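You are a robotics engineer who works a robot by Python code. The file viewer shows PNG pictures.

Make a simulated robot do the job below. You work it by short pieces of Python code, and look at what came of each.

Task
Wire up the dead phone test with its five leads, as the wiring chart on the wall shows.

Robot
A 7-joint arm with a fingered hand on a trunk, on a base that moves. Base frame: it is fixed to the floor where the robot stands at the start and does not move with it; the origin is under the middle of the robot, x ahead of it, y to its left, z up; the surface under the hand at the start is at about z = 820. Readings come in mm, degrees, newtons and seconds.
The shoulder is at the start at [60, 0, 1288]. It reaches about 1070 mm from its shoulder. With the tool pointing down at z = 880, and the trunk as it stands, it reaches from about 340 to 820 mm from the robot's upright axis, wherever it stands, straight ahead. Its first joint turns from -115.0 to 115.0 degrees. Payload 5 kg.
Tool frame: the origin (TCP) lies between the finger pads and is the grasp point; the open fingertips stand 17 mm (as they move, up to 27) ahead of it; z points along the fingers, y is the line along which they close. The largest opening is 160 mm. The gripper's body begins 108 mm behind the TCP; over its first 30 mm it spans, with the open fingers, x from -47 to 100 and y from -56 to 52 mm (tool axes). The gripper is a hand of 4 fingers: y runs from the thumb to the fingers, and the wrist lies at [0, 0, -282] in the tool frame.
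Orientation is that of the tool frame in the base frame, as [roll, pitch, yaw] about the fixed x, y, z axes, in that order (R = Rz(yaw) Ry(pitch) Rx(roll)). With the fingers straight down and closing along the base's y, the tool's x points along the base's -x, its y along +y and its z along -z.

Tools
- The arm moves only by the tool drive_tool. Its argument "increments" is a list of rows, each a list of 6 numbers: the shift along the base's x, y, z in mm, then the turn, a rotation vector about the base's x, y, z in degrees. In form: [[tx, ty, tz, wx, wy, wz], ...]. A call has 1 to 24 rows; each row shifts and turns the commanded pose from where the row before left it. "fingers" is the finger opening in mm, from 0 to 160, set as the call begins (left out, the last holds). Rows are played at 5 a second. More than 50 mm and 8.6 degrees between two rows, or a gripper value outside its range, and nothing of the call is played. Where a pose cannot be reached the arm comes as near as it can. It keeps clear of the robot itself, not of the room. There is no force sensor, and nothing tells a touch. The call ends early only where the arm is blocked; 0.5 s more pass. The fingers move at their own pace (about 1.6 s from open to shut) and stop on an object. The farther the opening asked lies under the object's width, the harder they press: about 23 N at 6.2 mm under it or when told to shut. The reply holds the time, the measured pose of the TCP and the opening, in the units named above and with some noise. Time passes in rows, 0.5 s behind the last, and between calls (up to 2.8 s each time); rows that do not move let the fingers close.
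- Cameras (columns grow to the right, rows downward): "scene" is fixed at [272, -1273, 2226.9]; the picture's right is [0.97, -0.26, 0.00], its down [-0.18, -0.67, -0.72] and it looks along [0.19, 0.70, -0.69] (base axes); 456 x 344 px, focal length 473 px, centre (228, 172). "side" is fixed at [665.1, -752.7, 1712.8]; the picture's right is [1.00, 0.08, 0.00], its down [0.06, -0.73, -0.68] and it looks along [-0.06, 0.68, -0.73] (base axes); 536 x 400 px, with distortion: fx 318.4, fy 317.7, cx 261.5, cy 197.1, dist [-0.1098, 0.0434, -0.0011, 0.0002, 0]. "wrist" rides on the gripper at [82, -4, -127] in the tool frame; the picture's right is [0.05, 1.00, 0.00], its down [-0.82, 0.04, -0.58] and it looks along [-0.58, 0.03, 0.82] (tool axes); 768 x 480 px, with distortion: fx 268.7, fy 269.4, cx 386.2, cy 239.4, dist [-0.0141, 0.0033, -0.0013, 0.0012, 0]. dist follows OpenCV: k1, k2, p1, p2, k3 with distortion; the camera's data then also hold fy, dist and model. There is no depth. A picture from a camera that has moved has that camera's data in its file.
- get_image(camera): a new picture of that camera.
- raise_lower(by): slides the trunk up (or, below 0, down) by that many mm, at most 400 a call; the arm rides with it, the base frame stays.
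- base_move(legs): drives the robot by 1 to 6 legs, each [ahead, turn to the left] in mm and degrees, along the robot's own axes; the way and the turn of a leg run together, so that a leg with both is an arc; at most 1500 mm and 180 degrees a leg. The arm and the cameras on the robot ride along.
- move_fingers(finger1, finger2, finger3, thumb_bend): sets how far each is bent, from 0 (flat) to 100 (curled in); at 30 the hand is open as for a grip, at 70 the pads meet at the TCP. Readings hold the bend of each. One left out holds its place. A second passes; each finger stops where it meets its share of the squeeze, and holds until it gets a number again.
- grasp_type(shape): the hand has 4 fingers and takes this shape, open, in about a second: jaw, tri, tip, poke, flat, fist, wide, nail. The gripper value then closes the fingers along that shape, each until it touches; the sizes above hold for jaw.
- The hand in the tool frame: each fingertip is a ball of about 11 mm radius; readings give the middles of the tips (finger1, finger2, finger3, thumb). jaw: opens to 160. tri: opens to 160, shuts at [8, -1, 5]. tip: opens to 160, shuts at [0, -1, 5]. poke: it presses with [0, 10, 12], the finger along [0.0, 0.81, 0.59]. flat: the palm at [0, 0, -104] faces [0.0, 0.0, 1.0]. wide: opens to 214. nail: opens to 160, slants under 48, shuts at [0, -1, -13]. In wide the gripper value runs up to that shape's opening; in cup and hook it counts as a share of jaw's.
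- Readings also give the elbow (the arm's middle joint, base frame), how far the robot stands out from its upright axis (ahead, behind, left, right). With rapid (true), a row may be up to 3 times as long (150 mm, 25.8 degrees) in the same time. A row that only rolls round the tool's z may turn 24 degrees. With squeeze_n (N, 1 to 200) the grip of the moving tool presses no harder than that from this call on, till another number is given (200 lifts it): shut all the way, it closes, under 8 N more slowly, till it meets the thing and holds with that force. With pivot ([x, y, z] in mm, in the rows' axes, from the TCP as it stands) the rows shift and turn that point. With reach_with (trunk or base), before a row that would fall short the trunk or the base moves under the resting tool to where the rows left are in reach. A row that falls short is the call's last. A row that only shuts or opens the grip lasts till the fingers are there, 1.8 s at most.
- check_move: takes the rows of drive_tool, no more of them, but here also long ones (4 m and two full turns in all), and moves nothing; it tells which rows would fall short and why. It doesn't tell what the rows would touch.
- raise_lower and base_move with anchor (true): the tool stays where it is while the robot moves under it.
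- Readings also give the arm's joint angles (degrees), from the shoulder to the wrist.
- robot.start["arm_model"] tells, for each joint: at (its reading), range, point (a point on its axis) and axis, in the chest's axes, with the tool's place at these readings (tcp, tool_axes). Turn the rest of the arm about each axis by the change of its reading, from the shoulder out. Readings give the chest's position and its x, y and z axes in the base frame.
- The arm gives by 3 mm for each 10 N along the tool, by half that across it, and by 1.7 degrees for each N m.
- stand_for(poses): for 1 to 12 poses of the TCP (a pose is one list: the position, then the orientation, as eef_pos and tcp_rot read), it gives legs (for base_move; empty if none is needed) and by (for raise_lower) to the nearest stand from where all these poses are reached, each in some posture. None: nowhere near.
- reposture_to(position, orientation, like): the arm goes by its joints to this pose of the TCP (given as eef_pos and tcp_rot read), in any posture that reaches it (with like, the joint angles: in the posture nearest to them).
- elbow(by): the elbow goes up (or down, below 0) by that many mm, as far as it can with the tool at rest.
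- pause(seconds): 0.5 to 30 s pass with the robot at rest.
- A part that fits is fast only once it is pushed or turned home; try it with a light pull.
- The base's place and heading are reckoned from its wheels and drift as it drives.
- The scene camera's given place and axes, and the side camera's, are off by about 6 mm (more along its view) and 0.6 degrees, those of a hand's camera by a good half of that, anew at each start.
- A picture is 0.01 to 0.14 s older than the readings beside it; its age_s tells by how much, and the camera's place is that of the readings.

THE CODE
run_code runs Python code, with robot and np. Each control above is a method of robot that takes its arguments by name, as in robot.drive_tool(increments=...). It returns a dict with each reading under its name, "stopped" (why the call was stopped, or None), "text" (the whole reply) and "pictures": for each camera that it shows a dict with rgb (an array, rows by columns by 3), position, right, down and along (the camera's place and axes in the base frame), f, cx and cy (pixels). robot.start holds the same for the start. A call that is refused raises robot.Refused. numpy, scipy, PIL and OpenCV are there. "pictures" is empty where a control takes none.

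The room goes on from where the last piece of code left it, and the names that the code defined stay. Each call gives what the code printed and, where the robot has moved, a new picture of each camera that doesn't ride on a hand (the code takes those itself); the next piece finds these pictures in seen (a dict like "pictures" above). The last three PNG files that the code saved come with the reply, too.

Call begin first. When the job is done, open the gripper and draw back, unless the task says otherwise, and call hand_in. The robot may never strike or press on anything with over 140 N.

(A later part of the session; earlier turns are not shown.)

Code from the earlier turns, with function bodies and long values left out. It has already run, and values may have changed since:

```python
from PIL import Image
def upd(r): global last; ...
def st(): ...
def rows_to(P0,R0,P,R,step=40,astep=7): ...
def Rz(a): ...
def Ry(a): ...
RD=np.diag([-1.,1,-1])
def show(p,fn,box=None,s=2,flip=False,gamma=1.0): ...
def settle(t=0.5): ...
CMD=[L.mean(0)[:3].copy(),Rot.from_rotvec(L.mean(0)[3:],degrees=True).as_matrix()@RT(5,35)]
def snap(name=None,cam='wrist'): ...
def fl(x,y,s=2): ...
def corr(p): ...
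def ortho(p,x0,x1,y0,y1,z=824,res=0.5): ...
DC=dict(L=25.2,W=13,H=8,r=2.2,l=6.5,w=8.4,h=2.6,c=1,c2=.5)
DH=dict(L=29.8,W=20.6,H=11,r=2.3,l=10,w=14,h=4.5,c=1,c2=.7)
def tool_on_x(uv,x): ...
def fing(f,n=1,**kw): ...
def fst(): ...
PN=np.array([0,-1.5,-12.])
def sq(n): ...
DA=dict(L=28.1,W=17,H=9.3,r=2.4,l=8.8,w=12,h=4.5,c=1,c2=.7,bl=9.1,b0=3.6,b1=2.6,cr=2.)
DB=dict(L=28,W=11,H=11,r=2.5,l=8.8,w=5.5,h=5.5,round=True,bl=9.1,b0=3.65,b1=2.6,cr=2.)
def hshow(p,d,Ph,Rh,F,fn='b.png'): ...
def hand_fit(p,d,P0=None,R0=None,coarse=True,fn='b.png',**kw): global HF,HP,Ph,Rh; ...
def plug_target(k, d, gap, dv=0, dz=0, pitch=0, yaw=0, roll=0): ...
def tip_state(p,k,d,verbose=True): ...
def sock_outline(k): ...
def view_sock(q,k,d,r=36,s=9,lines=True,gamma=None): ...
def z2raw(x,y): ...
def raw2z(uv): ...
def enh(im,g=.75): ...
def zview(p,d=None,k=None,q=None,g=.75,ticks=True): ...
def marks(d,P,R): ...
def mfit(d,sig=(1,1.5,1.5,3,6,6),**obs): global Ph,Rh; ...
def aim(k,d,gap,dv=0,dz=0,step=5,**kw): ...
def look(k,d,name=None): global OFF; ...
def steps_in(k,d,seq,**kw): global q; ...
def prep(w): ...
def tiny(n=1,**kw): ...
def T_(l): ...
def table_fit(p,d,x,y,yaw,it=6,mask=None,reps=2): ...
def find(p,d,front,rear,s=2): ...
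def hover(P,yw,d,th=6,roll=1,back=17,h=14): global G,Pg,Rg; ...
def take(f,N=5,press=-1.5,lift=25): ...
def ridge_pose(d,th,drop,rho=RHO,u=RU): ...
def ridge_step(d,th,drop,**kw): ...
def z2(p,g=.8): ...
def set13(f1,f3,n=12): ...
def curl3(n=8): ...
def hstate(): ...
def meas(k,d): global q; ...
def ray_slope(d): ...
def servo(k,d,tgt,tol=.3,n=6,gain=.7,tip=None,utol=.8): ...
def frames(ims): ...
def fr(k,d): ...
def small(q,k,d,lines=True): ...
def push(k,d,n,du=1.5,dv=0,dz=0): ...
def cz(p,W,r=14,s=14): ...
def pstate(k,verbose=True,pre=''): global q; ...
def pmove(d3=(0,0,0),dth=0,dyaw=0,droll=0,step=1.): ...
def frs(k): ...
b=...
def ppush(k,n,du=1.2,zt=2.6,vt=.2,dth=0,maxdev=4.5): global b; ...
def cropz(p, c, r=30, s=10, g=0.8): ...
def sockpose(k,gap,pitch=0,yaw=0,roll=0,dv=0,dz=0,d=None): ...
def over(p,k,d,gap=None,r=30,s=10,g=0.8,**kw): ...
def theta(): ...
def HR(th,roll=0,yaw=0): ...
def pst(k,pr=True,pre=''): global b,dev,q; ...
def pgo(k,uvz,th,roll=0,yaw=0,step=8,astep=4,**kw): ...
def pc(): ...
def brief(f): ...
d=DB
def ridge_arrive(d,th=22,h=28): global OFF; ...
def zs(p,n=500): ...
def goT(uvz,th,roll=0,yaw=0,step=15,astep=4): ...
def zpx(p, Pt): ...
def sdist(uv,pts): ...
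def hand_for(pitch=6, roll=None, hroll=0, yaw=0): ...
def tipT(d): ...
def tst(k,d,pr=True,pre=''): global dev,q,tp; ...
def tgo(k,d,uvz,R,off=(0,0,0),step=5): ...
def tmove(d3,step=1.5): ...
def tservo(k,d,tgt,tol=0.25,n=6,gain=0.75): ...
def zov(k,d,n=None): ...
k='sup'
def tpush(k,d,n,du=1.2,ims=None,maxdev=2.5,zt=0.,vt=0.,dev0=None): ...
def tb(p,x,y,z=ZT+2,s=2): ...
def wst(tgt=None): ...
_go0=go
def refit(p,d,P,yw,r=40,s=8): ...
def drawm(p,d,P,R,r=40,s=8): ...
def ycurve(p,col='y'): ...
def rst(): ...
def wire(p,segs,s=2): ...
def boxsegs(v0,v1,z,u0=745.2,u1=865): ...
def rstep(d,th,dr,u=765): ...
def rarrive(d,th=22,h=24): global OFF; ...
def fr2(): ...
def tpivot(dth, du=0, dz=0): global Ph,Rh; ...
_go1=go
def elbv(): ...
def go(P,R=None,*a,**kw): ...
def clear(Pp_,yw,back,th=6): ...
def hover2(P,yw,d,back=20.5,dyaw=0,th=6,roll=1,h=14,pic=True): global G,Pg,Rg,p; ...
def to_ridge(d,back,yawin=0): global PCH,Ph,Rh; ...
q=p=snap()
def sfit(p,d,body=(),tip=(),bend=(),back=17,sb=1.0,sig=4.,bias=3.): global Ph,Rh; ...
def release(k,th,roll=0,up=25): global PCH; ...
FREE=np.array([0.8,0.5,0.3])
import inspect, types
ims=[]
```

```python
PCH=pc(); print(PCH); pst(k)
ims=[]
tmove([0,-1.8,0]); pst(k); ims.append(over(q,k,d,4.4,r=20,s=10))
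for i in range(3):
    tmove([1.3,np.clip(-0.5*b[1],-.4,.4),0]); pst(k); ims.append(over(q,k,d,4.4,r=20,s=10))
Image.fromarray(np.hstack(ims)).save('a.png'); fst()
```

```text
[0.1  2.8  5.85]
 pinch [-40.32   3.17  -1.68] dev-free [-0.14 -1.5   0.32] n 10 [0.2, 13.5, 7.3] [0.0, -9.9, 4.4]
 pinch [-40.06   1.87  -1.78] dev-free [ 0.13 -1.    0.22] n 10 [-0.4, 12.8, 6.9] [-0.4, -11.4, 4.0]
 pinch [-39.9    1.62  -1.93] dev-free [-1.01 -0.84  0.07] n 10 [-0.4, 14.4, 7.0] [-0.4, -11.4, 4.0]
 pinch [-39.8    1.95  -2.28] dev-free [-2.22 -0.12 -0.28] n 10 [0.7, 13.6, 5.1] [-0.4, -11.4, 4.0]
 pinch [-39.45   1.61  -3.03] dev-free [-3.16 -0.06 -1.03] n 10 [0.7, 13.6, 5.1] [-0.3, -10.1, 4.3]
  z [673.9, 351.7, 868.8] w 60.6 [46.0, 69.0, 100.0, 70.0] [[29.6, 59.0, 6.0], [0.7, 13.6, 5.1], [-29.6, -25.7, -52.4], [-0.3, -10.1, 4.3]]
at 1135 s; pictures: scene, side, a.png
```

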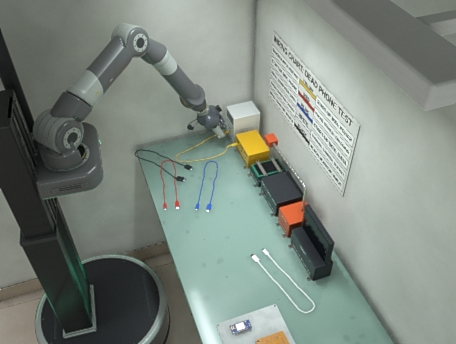

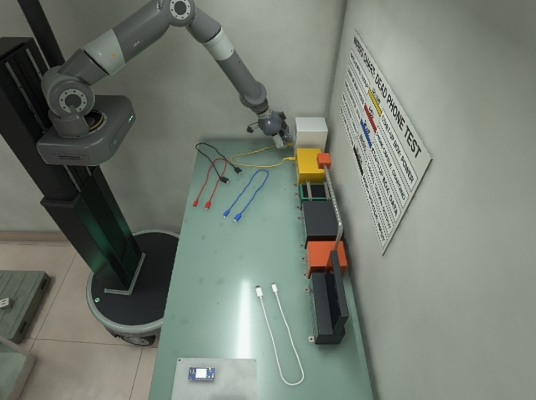

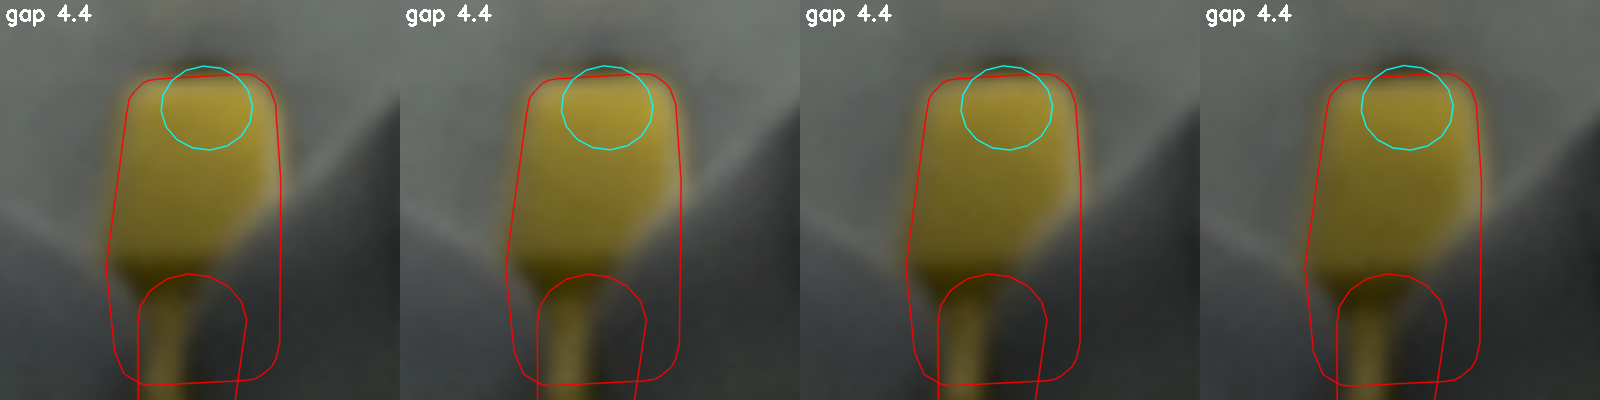

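```python
def hpush(k,n,du=1.2,vt=0.5,zt=-2.,lim=-7.5,gap=0,ims=None):
    for i in range(n):
        tmove([du,np.clip(0.4*(vt-b[1]),-.4,.4),np.clip(0.4*(zt-b[2]),-.4,.4)]); pst(k)
        if ims is not None: ims.append(over(q,k,d,gap,r=20,s=8))
        if (dev-FREE)[0]<lim: break
ims=[]
hpush(k,5,lim=-6.8,ims=ims,gap=4.4)
Image.fromarray(np.hstack(ims)).save('a.png'); fst()
```

```text
pinch [-38.33   1.9   -2.35] dev-free [-3.24  0.63 -0.75] n 10 [-0.1, 9.8, 4.7] [0.7, -14.8, 2.5]
 pinch [-38.54   1.26  -2.05] dev-free [-4.65  0.39 -0.59] n 10 [-0.7, 10.9, 6.0] [0.0, -13.6, 2.9]
go err [-4.14  1.15 -0.51] [0.18 0.24 0.38]
 pinch [-36.32   0.39  -1.63] dev-free [-3.63 -0.17 -0.19] n 11 [-0.7, 14.2, 6.5] [0.1, -10.3, 5.1]
 pinch [-35.55   0.22  -2.13] dev-free [-4.06 -0.39 -0.54] n 11 [-0.7, 14.2, 6.5] [0.1, -10.3, 5.1]
 pinch [-34.89   0.06  -1.8 ] dev-free [-4.61 -0.66 -0.26] n 11 [-0.7, 14.2, 6.5] [0.1, -10.3, 5.1]
  z [679.8, 349.7, 869.1] w 60.6 [46.0, 68.0, 100.0, 70.0] [[29.6, 59.0, 6.0], [-0.7, 14.2, 6.5], [-29.6, -25.7, -52.4], [0.1, -10.3, 5.1]]
at 1140 s; pictures: scene, side, a.png
```

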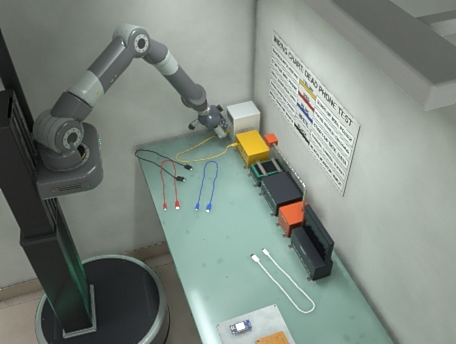

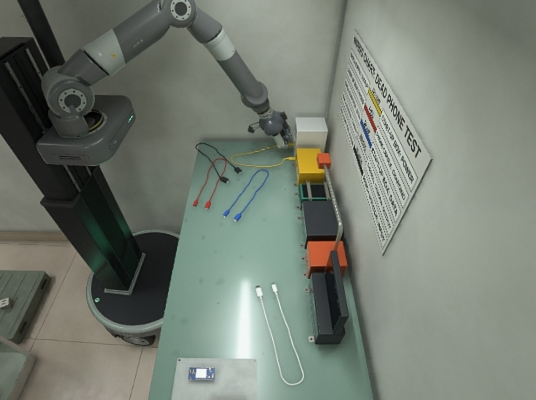

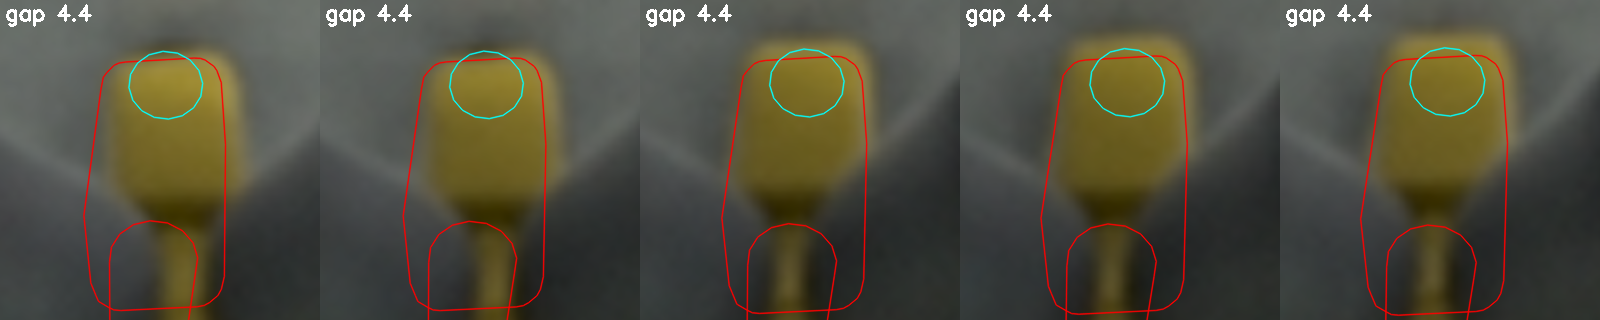

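```python
ims=[]
hpush(k,2,lim=-6.8,ims=ims,gap=0)
Image.fromarray(np.hstack(ims)).save('a.png'); fst()
```

```text
go err [-4.6  -0.79 -0.43] [0.01 0.13 0.29]
 pinch [-34.6    0.16  -1.75] dev-free [-5.51 -0.74 -0.13] n 11 [-0.7, 14.2, 6.5] [0.3, -10.0, 3.8]
go err [-5.69 -0.94 -0.53] [0.01 0.13 0.29]
 pinch [-34.52   0.28  -1.85] dev-free [-6.63 -0.75 -0.14] n 11 [-0.7, 14.2, 6.5] [0.3, -10.0, 3.8]
  z [680.2, 350.0, 869.0] w 60.2 [46.0, 68.0, 100.0, 70.0] [[29.6, 59.0, 6.0], [-0.7, 14.2, 6.5], [-29.6, -25.7, -52.4], [0.3, -10.0, 3.8]]
at 1142 s; pictures: scene, side, a.png
```

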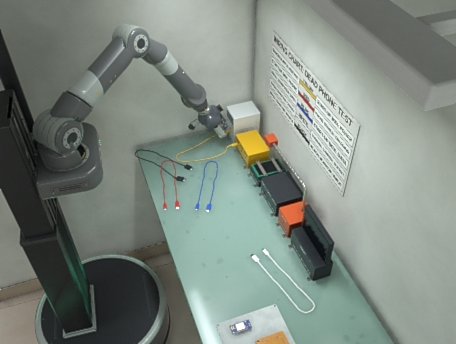

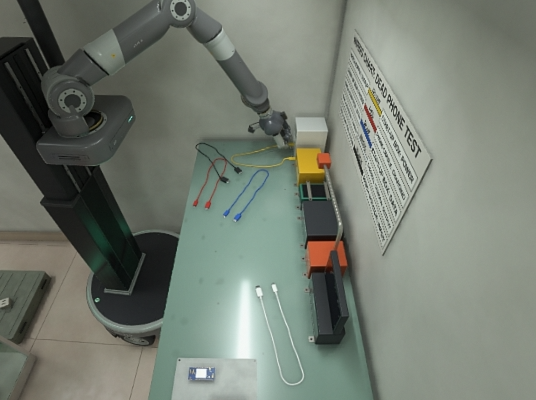

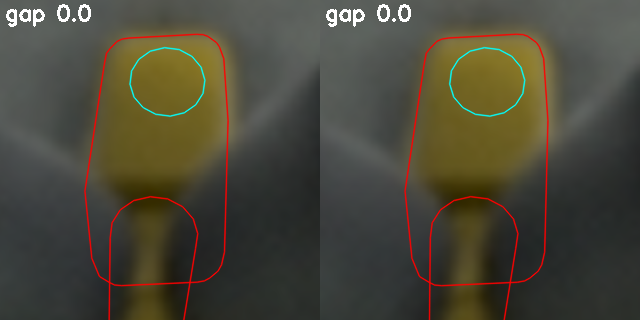

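```python
tmove([-5.5,0,0],step=2); pst(k)
upd(robot.move_fingers(finger2=63,thumb_bend=63)); fst()
PCH=np.array([0,0,5.])
pgo(k,[-42,0,25],28,roll=6,step=8); settle(); pst(k)
a=over(q,k,d,0,r=30,s=8); a0=over(q,k,d,None,r=30,s=8)
pgo(k,[-60,-45,75],20,roll=3,step=15); settle(); pst(k)
Image.fromarray(np.hstack([a,a0,over(q,k,d,0,r=30,s=8)])).save('a.png'); show(q,'w.png',None,1.5,True); st()
```

```text
pinch [-34.92   0.25  -1.62] dev-free [-1.53 -0.79  0.1 ] n 11 [-0.7, 14.2, 6.5] [0.3, -10.0, 3.8]
  z [681.7, 349.4, 869.9] w 75.3 [46.0, 63.0, 100.0, 63.0] [[29.6, 59.0, 6.0], [0.0, 24.9, 6.8], [-29.6, -25.7, -52.4], [-0.1, -26.0, 4.9]]
 pinch [-41.94  -0.38  23.7 ] dev-free [ 0.06 -0.38 -1.3 ] n 17 [0.0, 24.9, 6.8] [0.1, -27.2, 4.0]
 pinch [-59.24 -45.95  75.9 ] dev-free [ 0.76 -0.95  0.9 ] n 17 [0.0, 24.9, 6.8] [0.1, -27.2, 4.0]
t 1147.9 pos [658.4, 304.1, 947.9] rot [176.7, 20.1, -175.9] w 75.4 J [-30.3, 48.8, -1.6, 95.5, -19.7, 19.2, -56.5] elb [333.2, 157.2, 1506.8] chest [0.9, 0.6, 1282.9]
at 1148 s; pictures: scene, side, a.png, w.png
```

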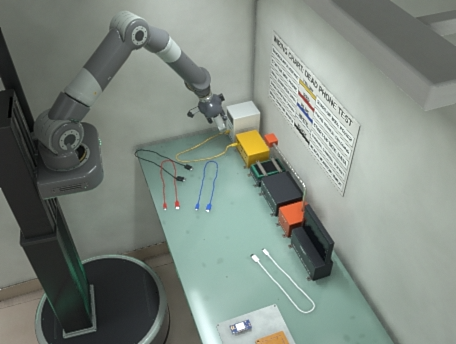

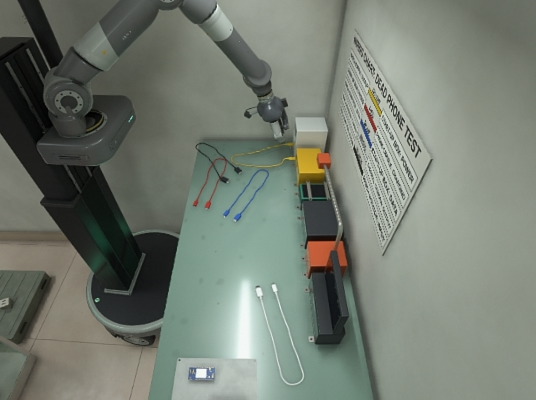

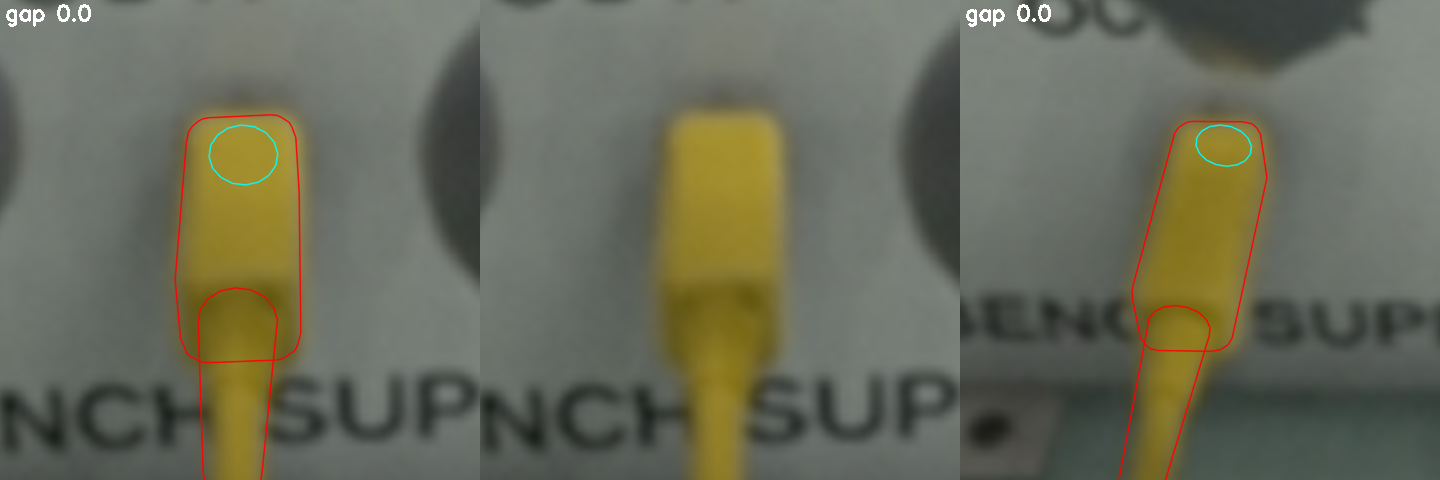

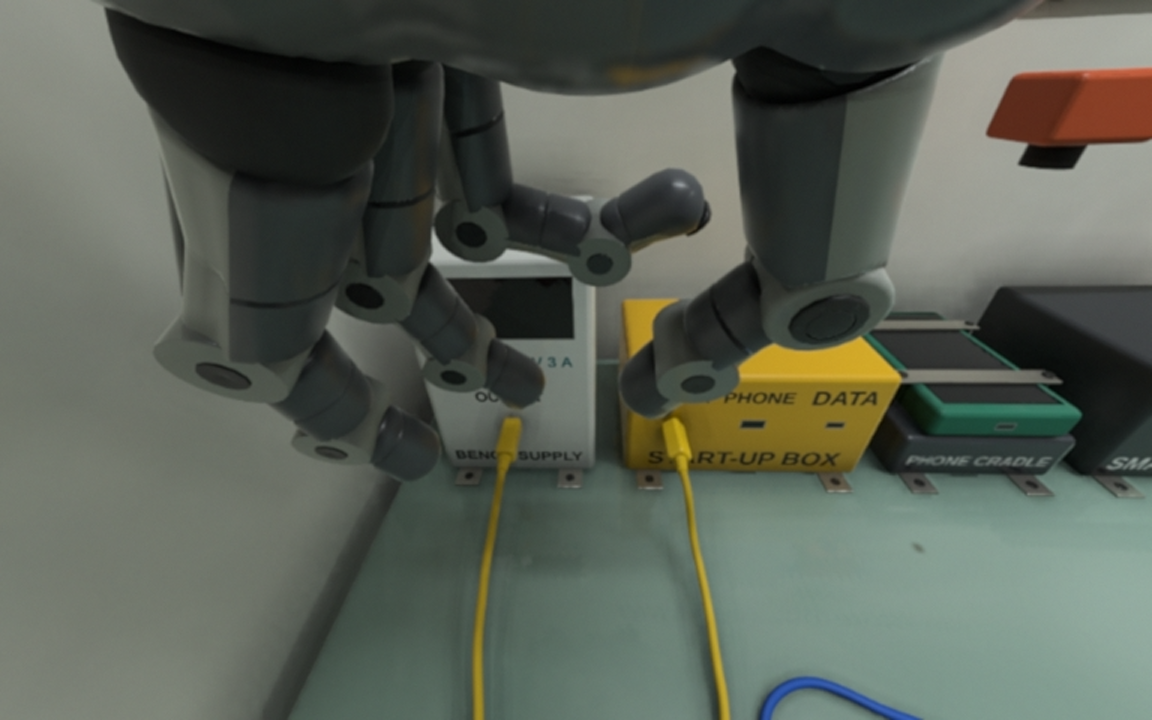

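```python
for n_,xy,x in [('f2 DIP',(452,377),10),('f2 PIP',(363,295),11),('f1 DIP',(332,452),40),('f1 PIP',(223,374),41),('f3 DIP',(599,263),-20),('f3 PIP',(471,233),-19),('th IP',(698,383),12),('th MCP',(820,320),14)]:
    print(n_,np.round(tool_on_x(fl(xy[0]/.75,xy[1]/.75),x),1))
goT((560,120,1010),10,0,step=30); settle()
sq(200); upd(robot.grasp_type(shape='nail')); fing(17,n=2); fst()
p=corr(snap()); show(p,'w.png',None,2,True); st()
print(DA,DC,DH,DB,PN)
```

```text
f2 DIP [ 10.   43.6 -12.8]
f2 PIP [ 11.   57.  -52.2]
f1 DIP [ 40.   70.6 -17.6]
f1 PIP [ 41.   71.8 -59.9]
f3 DIP [-20.   -4.3 -38.4]
f3 PIP [-19.   35.3 -49.3]
th IP [ 12.  -37.2 -18.7]
th MCP [ 14.  -58.1 -52.7]
  z [546.1, 167.8, 1014.8] w 16.1 [1.0, 72.0, 2.0, 56.0] [[29.1, 125.2, -14.9], [0.3, 18.3, -12.3], [-30.1, 124.6, -14.5], [-0.9, -22.2, -14.5]]
t 1154.9 pos [546.1, 167.8, 1014.8] rot [180.0, 10.0, -174.8] w 16.1 J [-16.9, 29.2, 4.1, 118.3, -18.2, 26.9, -71.7] elb [271.6, 69.2, 1600.2] chest [-0.0, -0.1, 1284.7]
{'L': 28.1, 'W': 17, 'H': 9.3, 'r': 2.4, 'l': 8.8, 'w': 12, 'h': 4.5, 'c': 1, 'c2': 0.7, 'bl': 9.1, 'b0': 3.6, 'b1': 2.6, 'cr': 2.0} {'L': 25.2, 'W': 13, 'H': 8, 'r': 2.2, 'l': 6.5, 'w': 8.4, 'h': 2.6, 'c': 1, 'c2': 0.5, 'bl': 9.1, 'b0': 3.6, 'b1': 2.6, 'cr': 2.0} {'L': 29.8, 'W': 20.6, 'H': 11, 'r': 2.3, 'l': 10, 'w': 14, 'h': 4.5, 'c': 1, 'c2': 0.7, 'bl': 9.1, 'b0': 3.6, 'b1': 2.6, 'cr': 2.0} {'L': 27.5, 'W': 10.2, 'H': 10.2, 'r': 2.2, 'l': 9.6, 'w': 5.5, 'h': 5.5, 'round': True, 'bl': 9.1, 'b0': 3.65, 'b1': 2.6, 'cr': 2.0} [  0.   -1.5 -12. ]
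at 1155 s; pictures: scene, side, w.png
```

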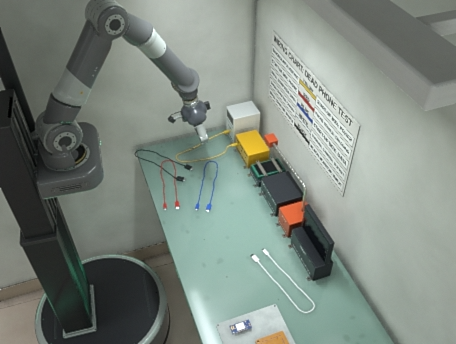

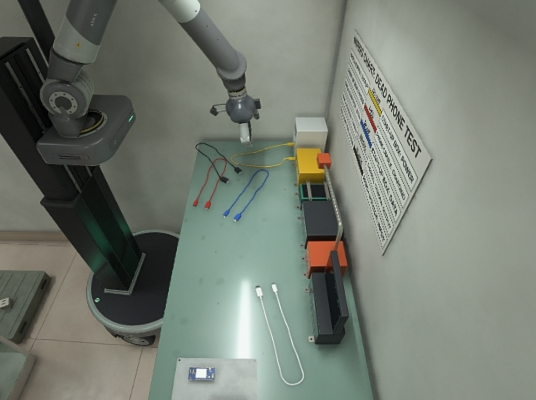

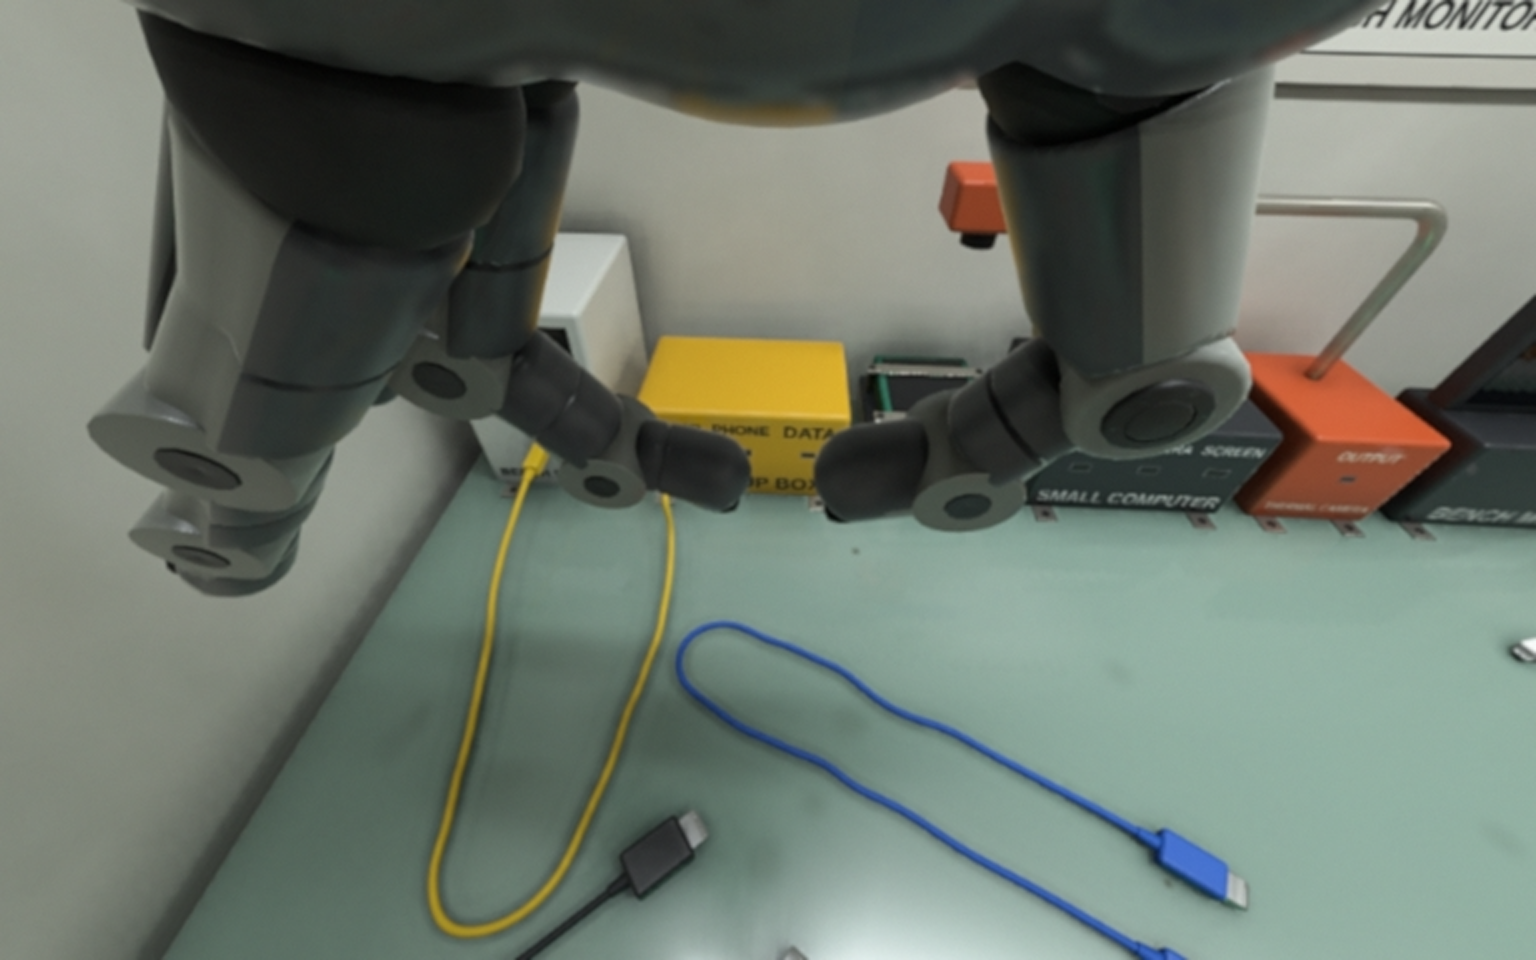

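```python
for n_,xy,x in [('f2 DIP',(602,485),10),('f2 PIP',(437,380),11),('f1 DIP',(200,556),40),('f1 PIP',(197,469),41),('th IP',(966,505),12),('th MCP',(1158,415),14)]:
    print(n_,np.round(tool_on_x(fl(*xy),x),1))
for xy in [(602,509),(560,485),(645,485)]: print(np.round(tool_on_x(fl(*xy),8),1))
for xy in [(966,531),(914,505),(1022,505)]: print(np.round(tool_on_x(fl(*xy),10),1))
pf=p.copy()
Image.fromarray(seen['side']['rgb']).resize((1608,1200),Image.LANCZOS).crop((950,50,1400,800)).save('a.png')
```

```text
f2 DIP [ 10.   41.8 -20.8]
f2 PIP [ 11.   64.7 -55.4]
f1 DIP [ 40.  109.1 -35.7]
f1 PIP [ 41.   81.4 -66.8]
th IP [ 12.  -44.6 -21.8]
th MCP [ 14.  -67.8 -56.5]
[ 8.  45.7 -6.5]
[  8.   53.7 -17.1]
[  8.   32.1 -18.6]
[ 10.  -49.7  -6.6]
[ 10.  -33.7 -17.8]
[ 10.  -58.9 -19.8]
at 1155 s; pictures: a.png
```

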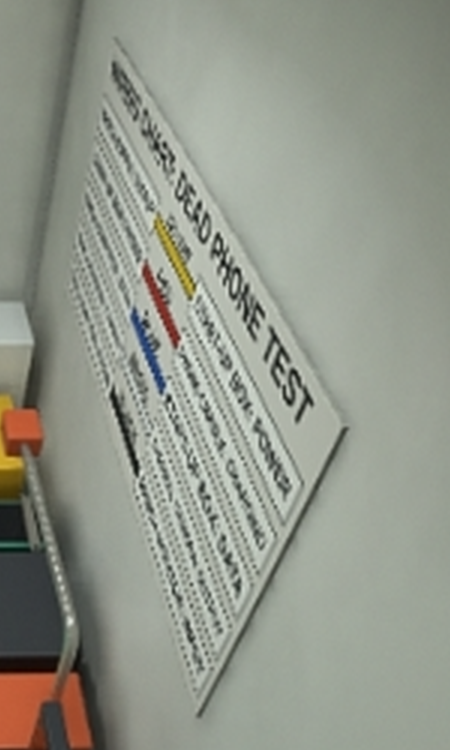

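```python
R=Rz(-45)@Ry(-6)@RD
print(robot.check_move(increments=rows_to(CMD[0],CMD[1],np.array([430,90,960.]),R))['text'])
go([430,90,960],R,step=30); settle(); st()
p=corr(snap()); show(p,'w.png',None,2,True)
```

```text
every row is in reach
fingertips at the last pose, as now bent (base frame): [[497.0, 201.0, 971.0], [443.0, 103.0, 971.0], [539.0, 158.0, 977.0], [415.0, 75.0, 973.0]]
t 1157.6 pos [430.1, 88.9, 959.0] rot [179.9, 5.9, 135.6] w 16.3 J [-28.0, 28.7, -11.3, 135.5, -3.5, 15.5, -31.5] elb [260.2, 97.7, 1603.9] chest [-0.0, -0.3, 1284.7]
at 1158 s; pictures: scene, side, w.png
```

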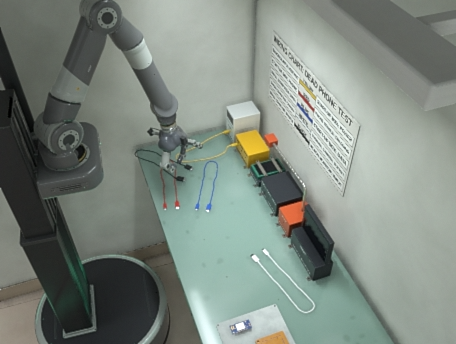

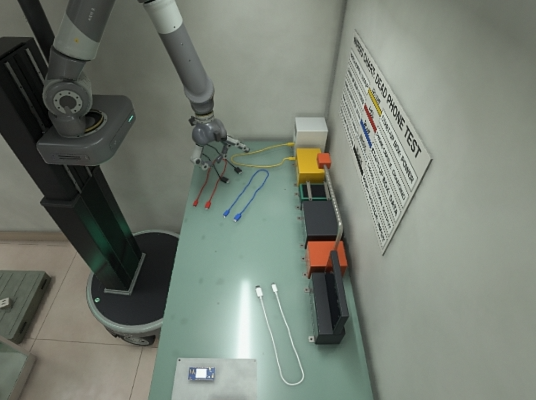

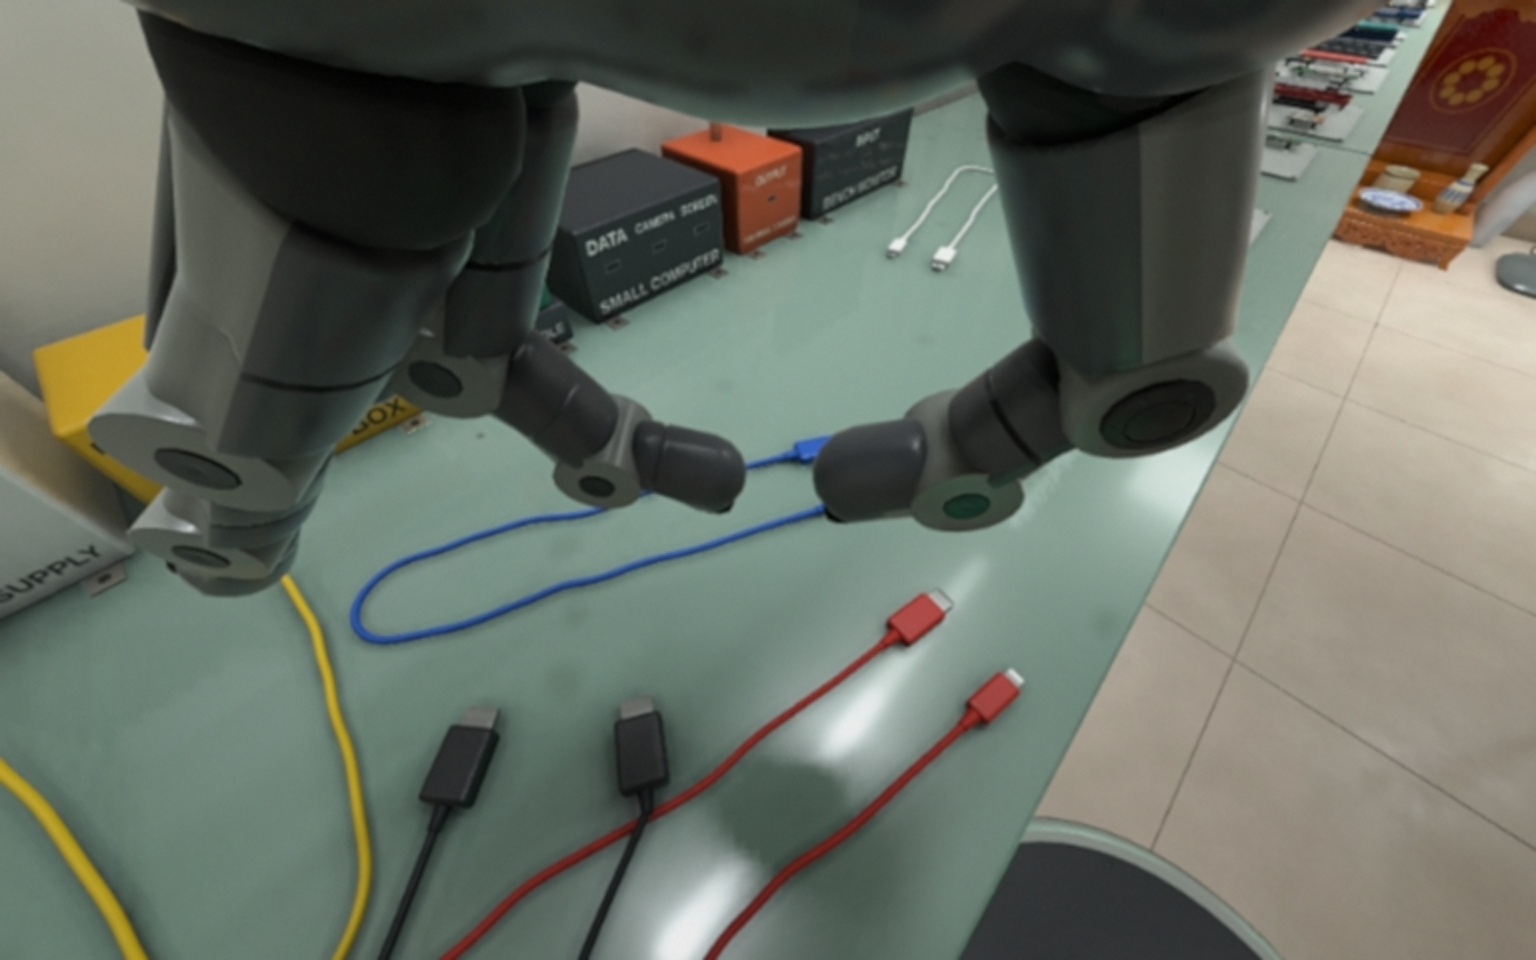

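```python
R=Rz(-20)@Ry(12)@RD
go([400,190,990],R,step=30); settle(); st()
p=corr(snap()); show(p,'w.png',None,2,True)
o=ortho(p,280,620,-60,380,z=823,res=0.5)
o=o[0] if isinstance(o,tuple) else o
Image.fromarray(np.clip(o,0,255).astype(np.uint8)).save('a.png')
```

```text
t 1159.4 pos [401.3, 188.4, 989.5] rot [179.8, -12.0, 160.1] w 16.3 J [-14.2, 29.5, 9.8, 124.9, -4.3, 40.5, -62.8] elb [277.8, 62.6, 1597.9] chest [0.5, 0.9, 1282.3]
at 1159 s; pictures: scene, side, w.png, a.png
```

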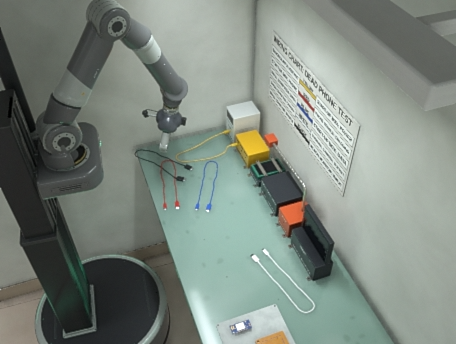

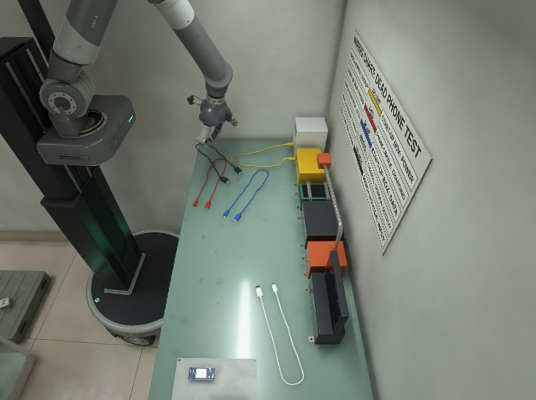

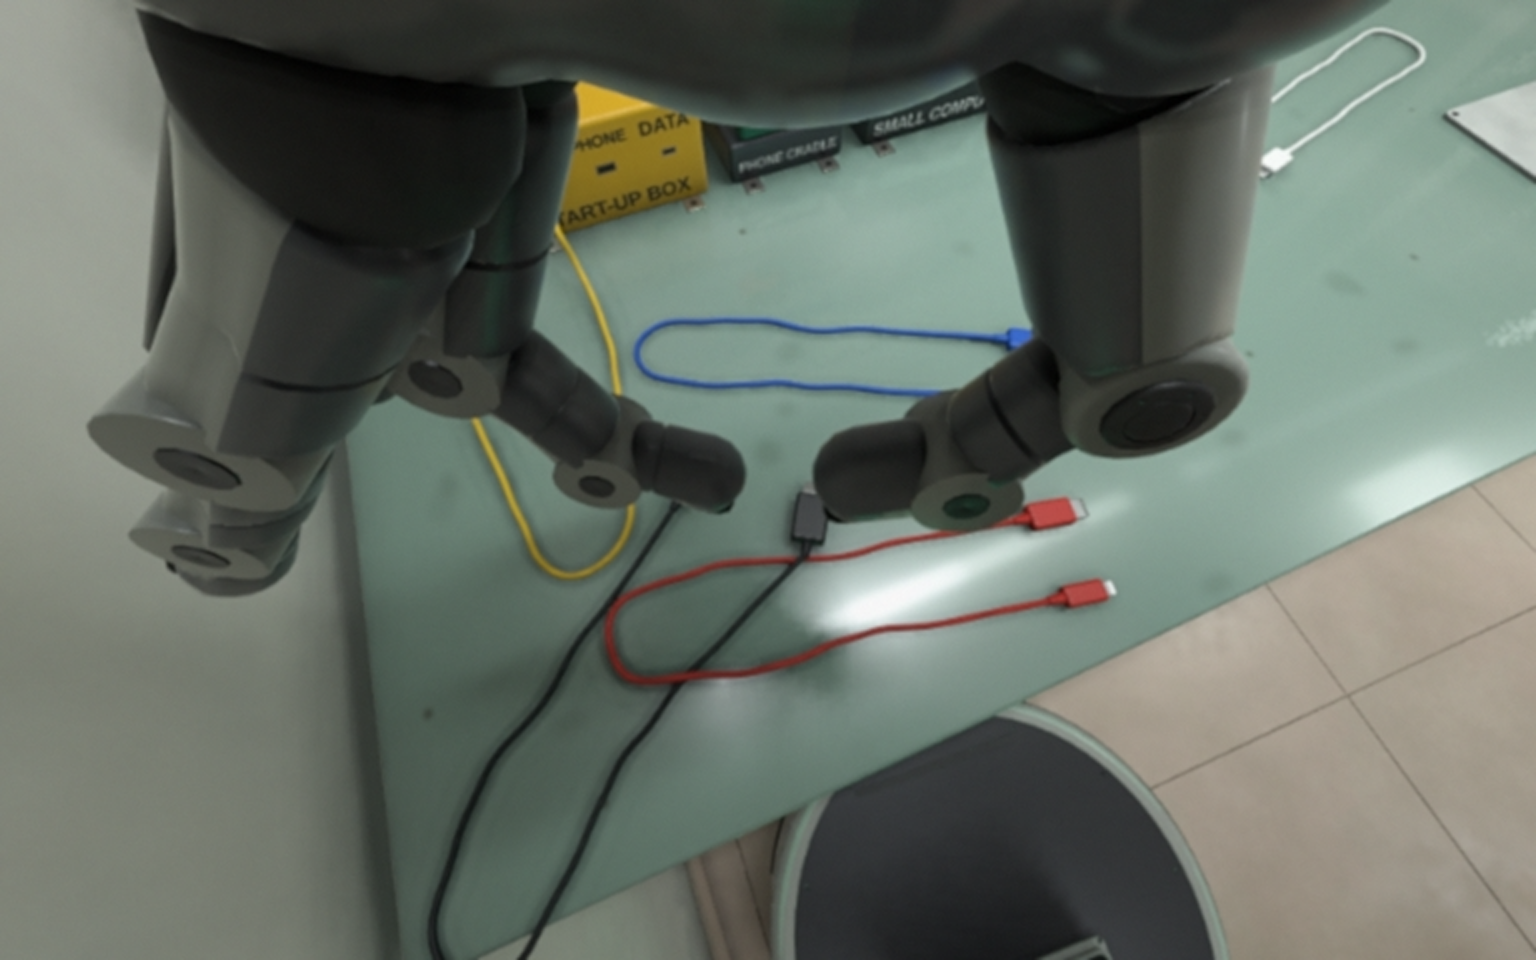

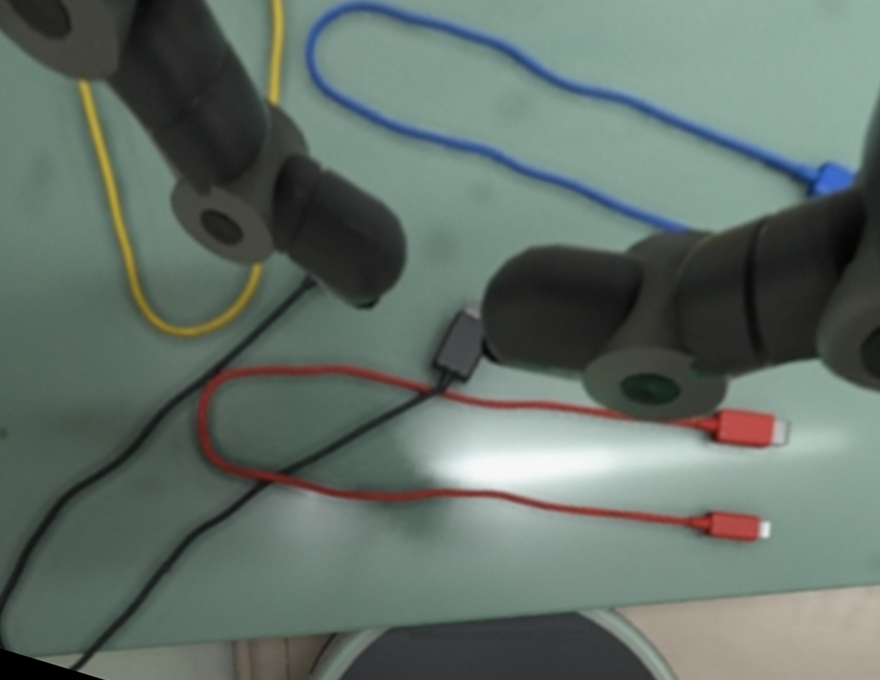

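```python
d=DA;k='pho'
R=Rz(-94)@Ry(-6)@RD
go([410,40,930],R,step=30); settle()
sq(200); upd(robot.grasp_type(shape='tip')); fing(27,n=2); fst()
go([407,22,885],R,step=20); settle(); st()
p=corr(snap()); show(p,'w.png',None,2,True)
```

```text
z [409.7, 42.0, 929.1] w 26.3 [1.0, 63.0, 3.0, 63.0] [[29.1, 125.2, -14.9], [0.3, 23.9, 5.2], [-29.7, 122.0, -13.8], [-0.4, -26.0, 3.9]]
t 1168.5 pos [406.6, 22.6, 884.0] rot [179.8, 6.2, 86.5] w 26.5 J [-20.9, 41.2, -12.5, 134.9, 18.2, 7.5, -7.1] elb [330.4, 92.3, 1546.9] chest [0.4, 1.0, 1282.3]
at 1169 s; pictures: scene, side, w.png
```

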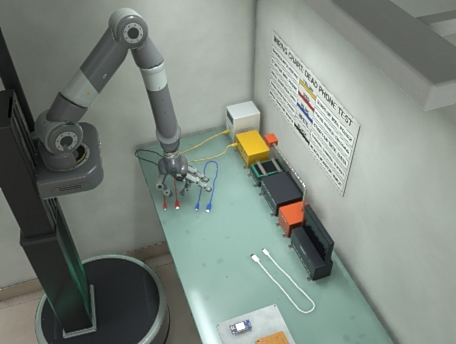

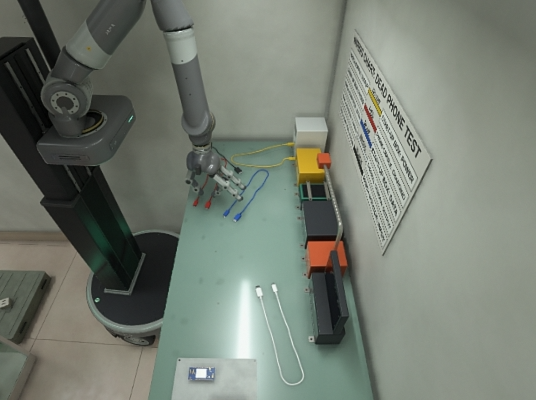

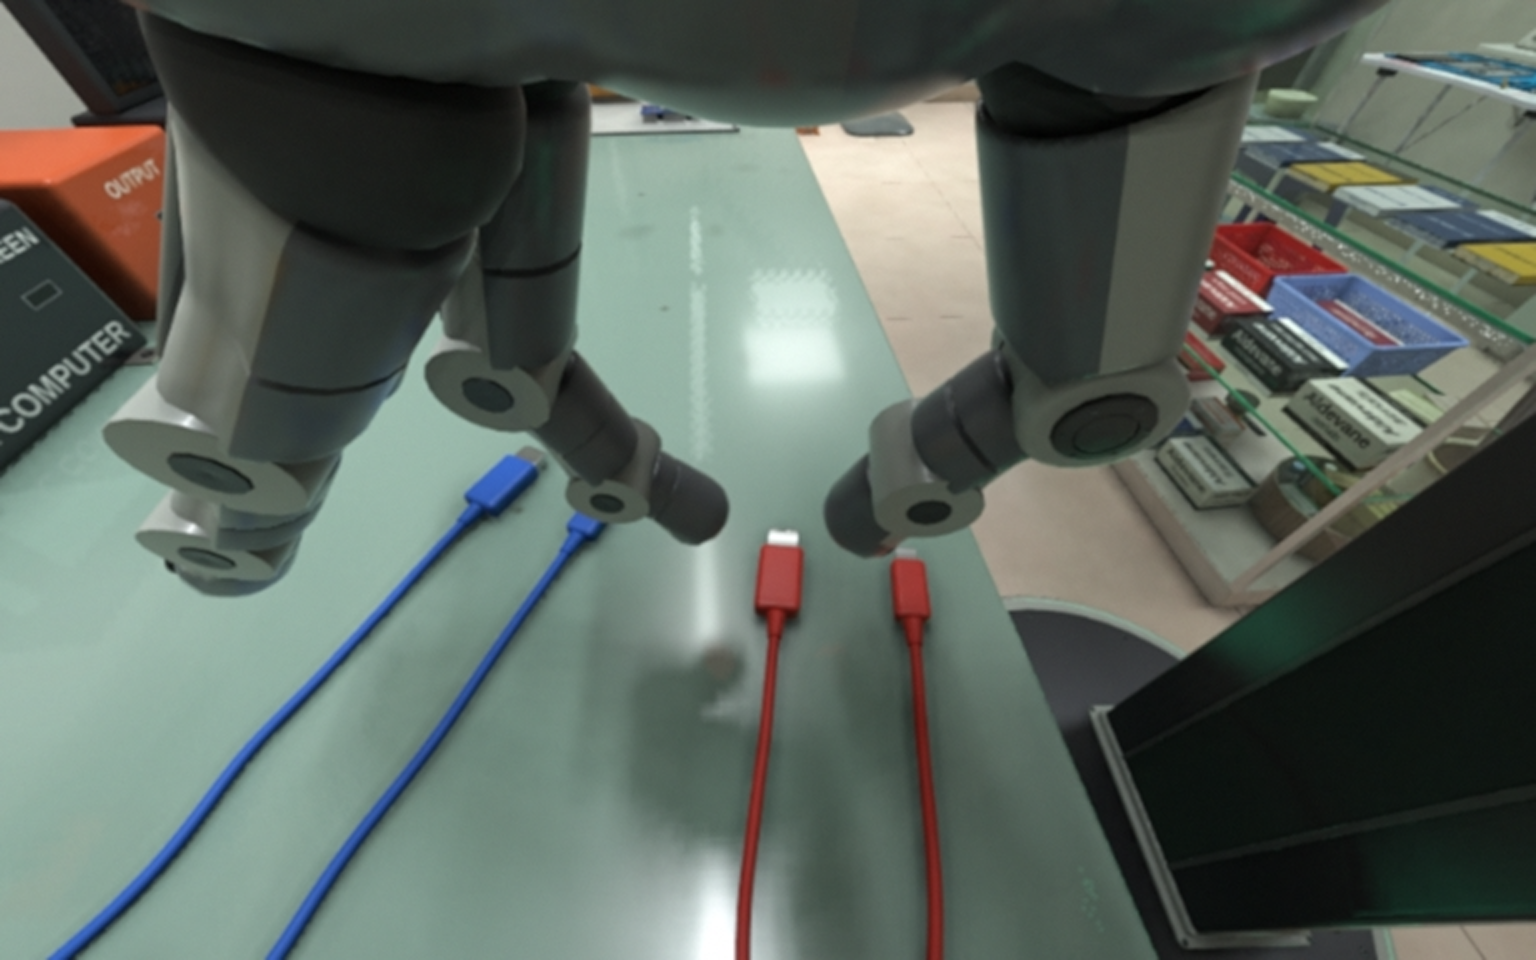

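```python
P,yw=find(p,d,(782,546),(778,610)); clear(P,yw,20)
hover2(P,yw,d,back=20,roll=0)
```

```text
plug [403.01  -3.86 825.55] yaw -96.2 e 5.2
f3 [523. -73. 840.]; f3dip [504. -67. 857.]; f3pip [479. -60. 879.]; f1 [535. -14. 834.]; ip [357. -10. 835.]; mcp [338.  -1. 875.]; 
seen [402.5 -38.  825.6] -101.2 e 4.2 shift [1.3 1.  0. ] off [ 2.5 -1.9 -2. ]
t 1170.8 pos [407.1, 16.8, 848.9] rot [-180.0, 6.3, 84.0] w 26.5 J [-17.4, 46.8, -9.6, 132.8, 20.5, 3.1, -5.4] elb [356.7, 86.4, 1519.3] chest [0.5, 0.9, 1282.3]
at 1171 s; pictures: scene, side, b.png, w.png
```

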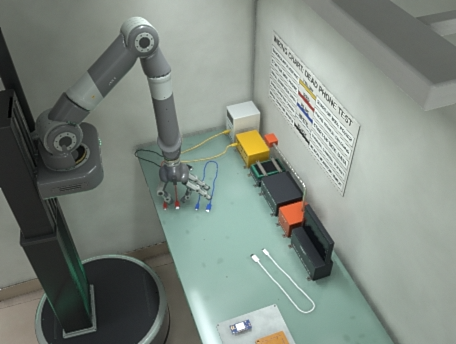

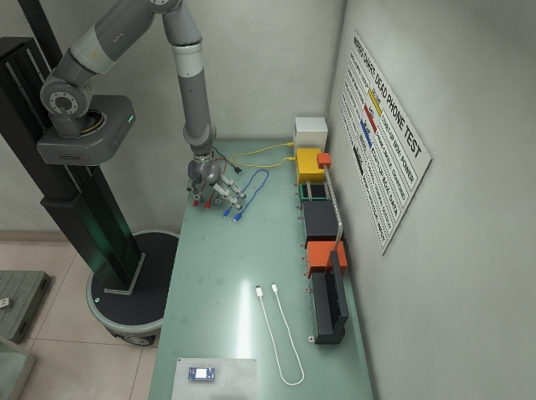

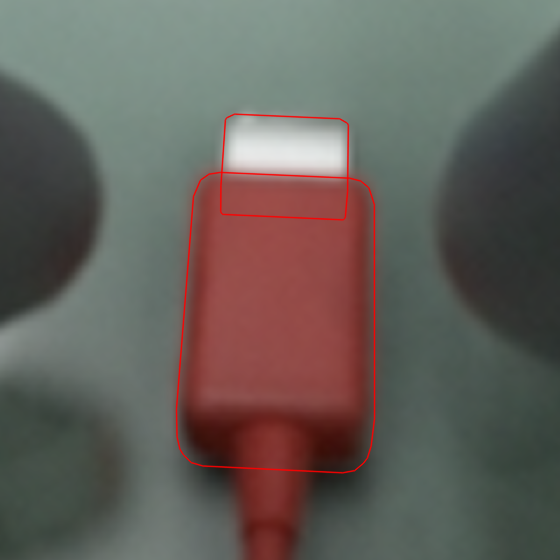

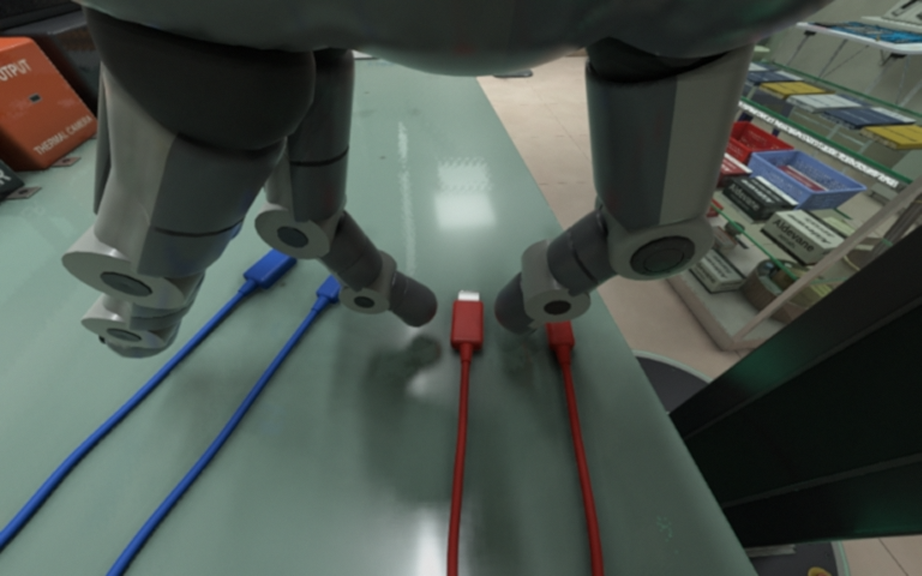

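```python
take(3,N=5,press=0,lift=15)
```

```text
z [404.9, 19.7, 839.1] w 27.7 [1.0, 63.0, 1.0, 63.0] [[29.1, 125.2, -14.9], [0.3, 23.9, 5.2], [-30.7, 124.6, -14.9], [-0.4, -26.0, 3.9]]
  z [402.8, 19.6, 838.9] w 11.8 [4.0, 70.0, 5.0, 65.0] [[29.6, 120.9, -11.3], [-0.3, 12.0, 5.7], [-29.9, 121.7, -10.7], [-0.3, -22.1, 3.8]]
  z [405.1, 18.1, 844.1] w 5.5 [23.0, 72.0, 22.0, 67.0] [[29.7, 100.2, 2.0], [0.4, 6.4, 4.0], [-29.7, 100.0, 2.2], [0.2, -15.0, 3.5]]
  z [405.2, 18.9, 850.3] w 0.2 [4.0, 71.0, 5.0, 70.0] [[30.1, 122.3, -12.4], [1.1, 6.9, 5.6], [-30.3, 120.6, -11.5], [-0.1, -11.5, 3.8]]
at 1177 s; pictures: scene, side, a.png
```

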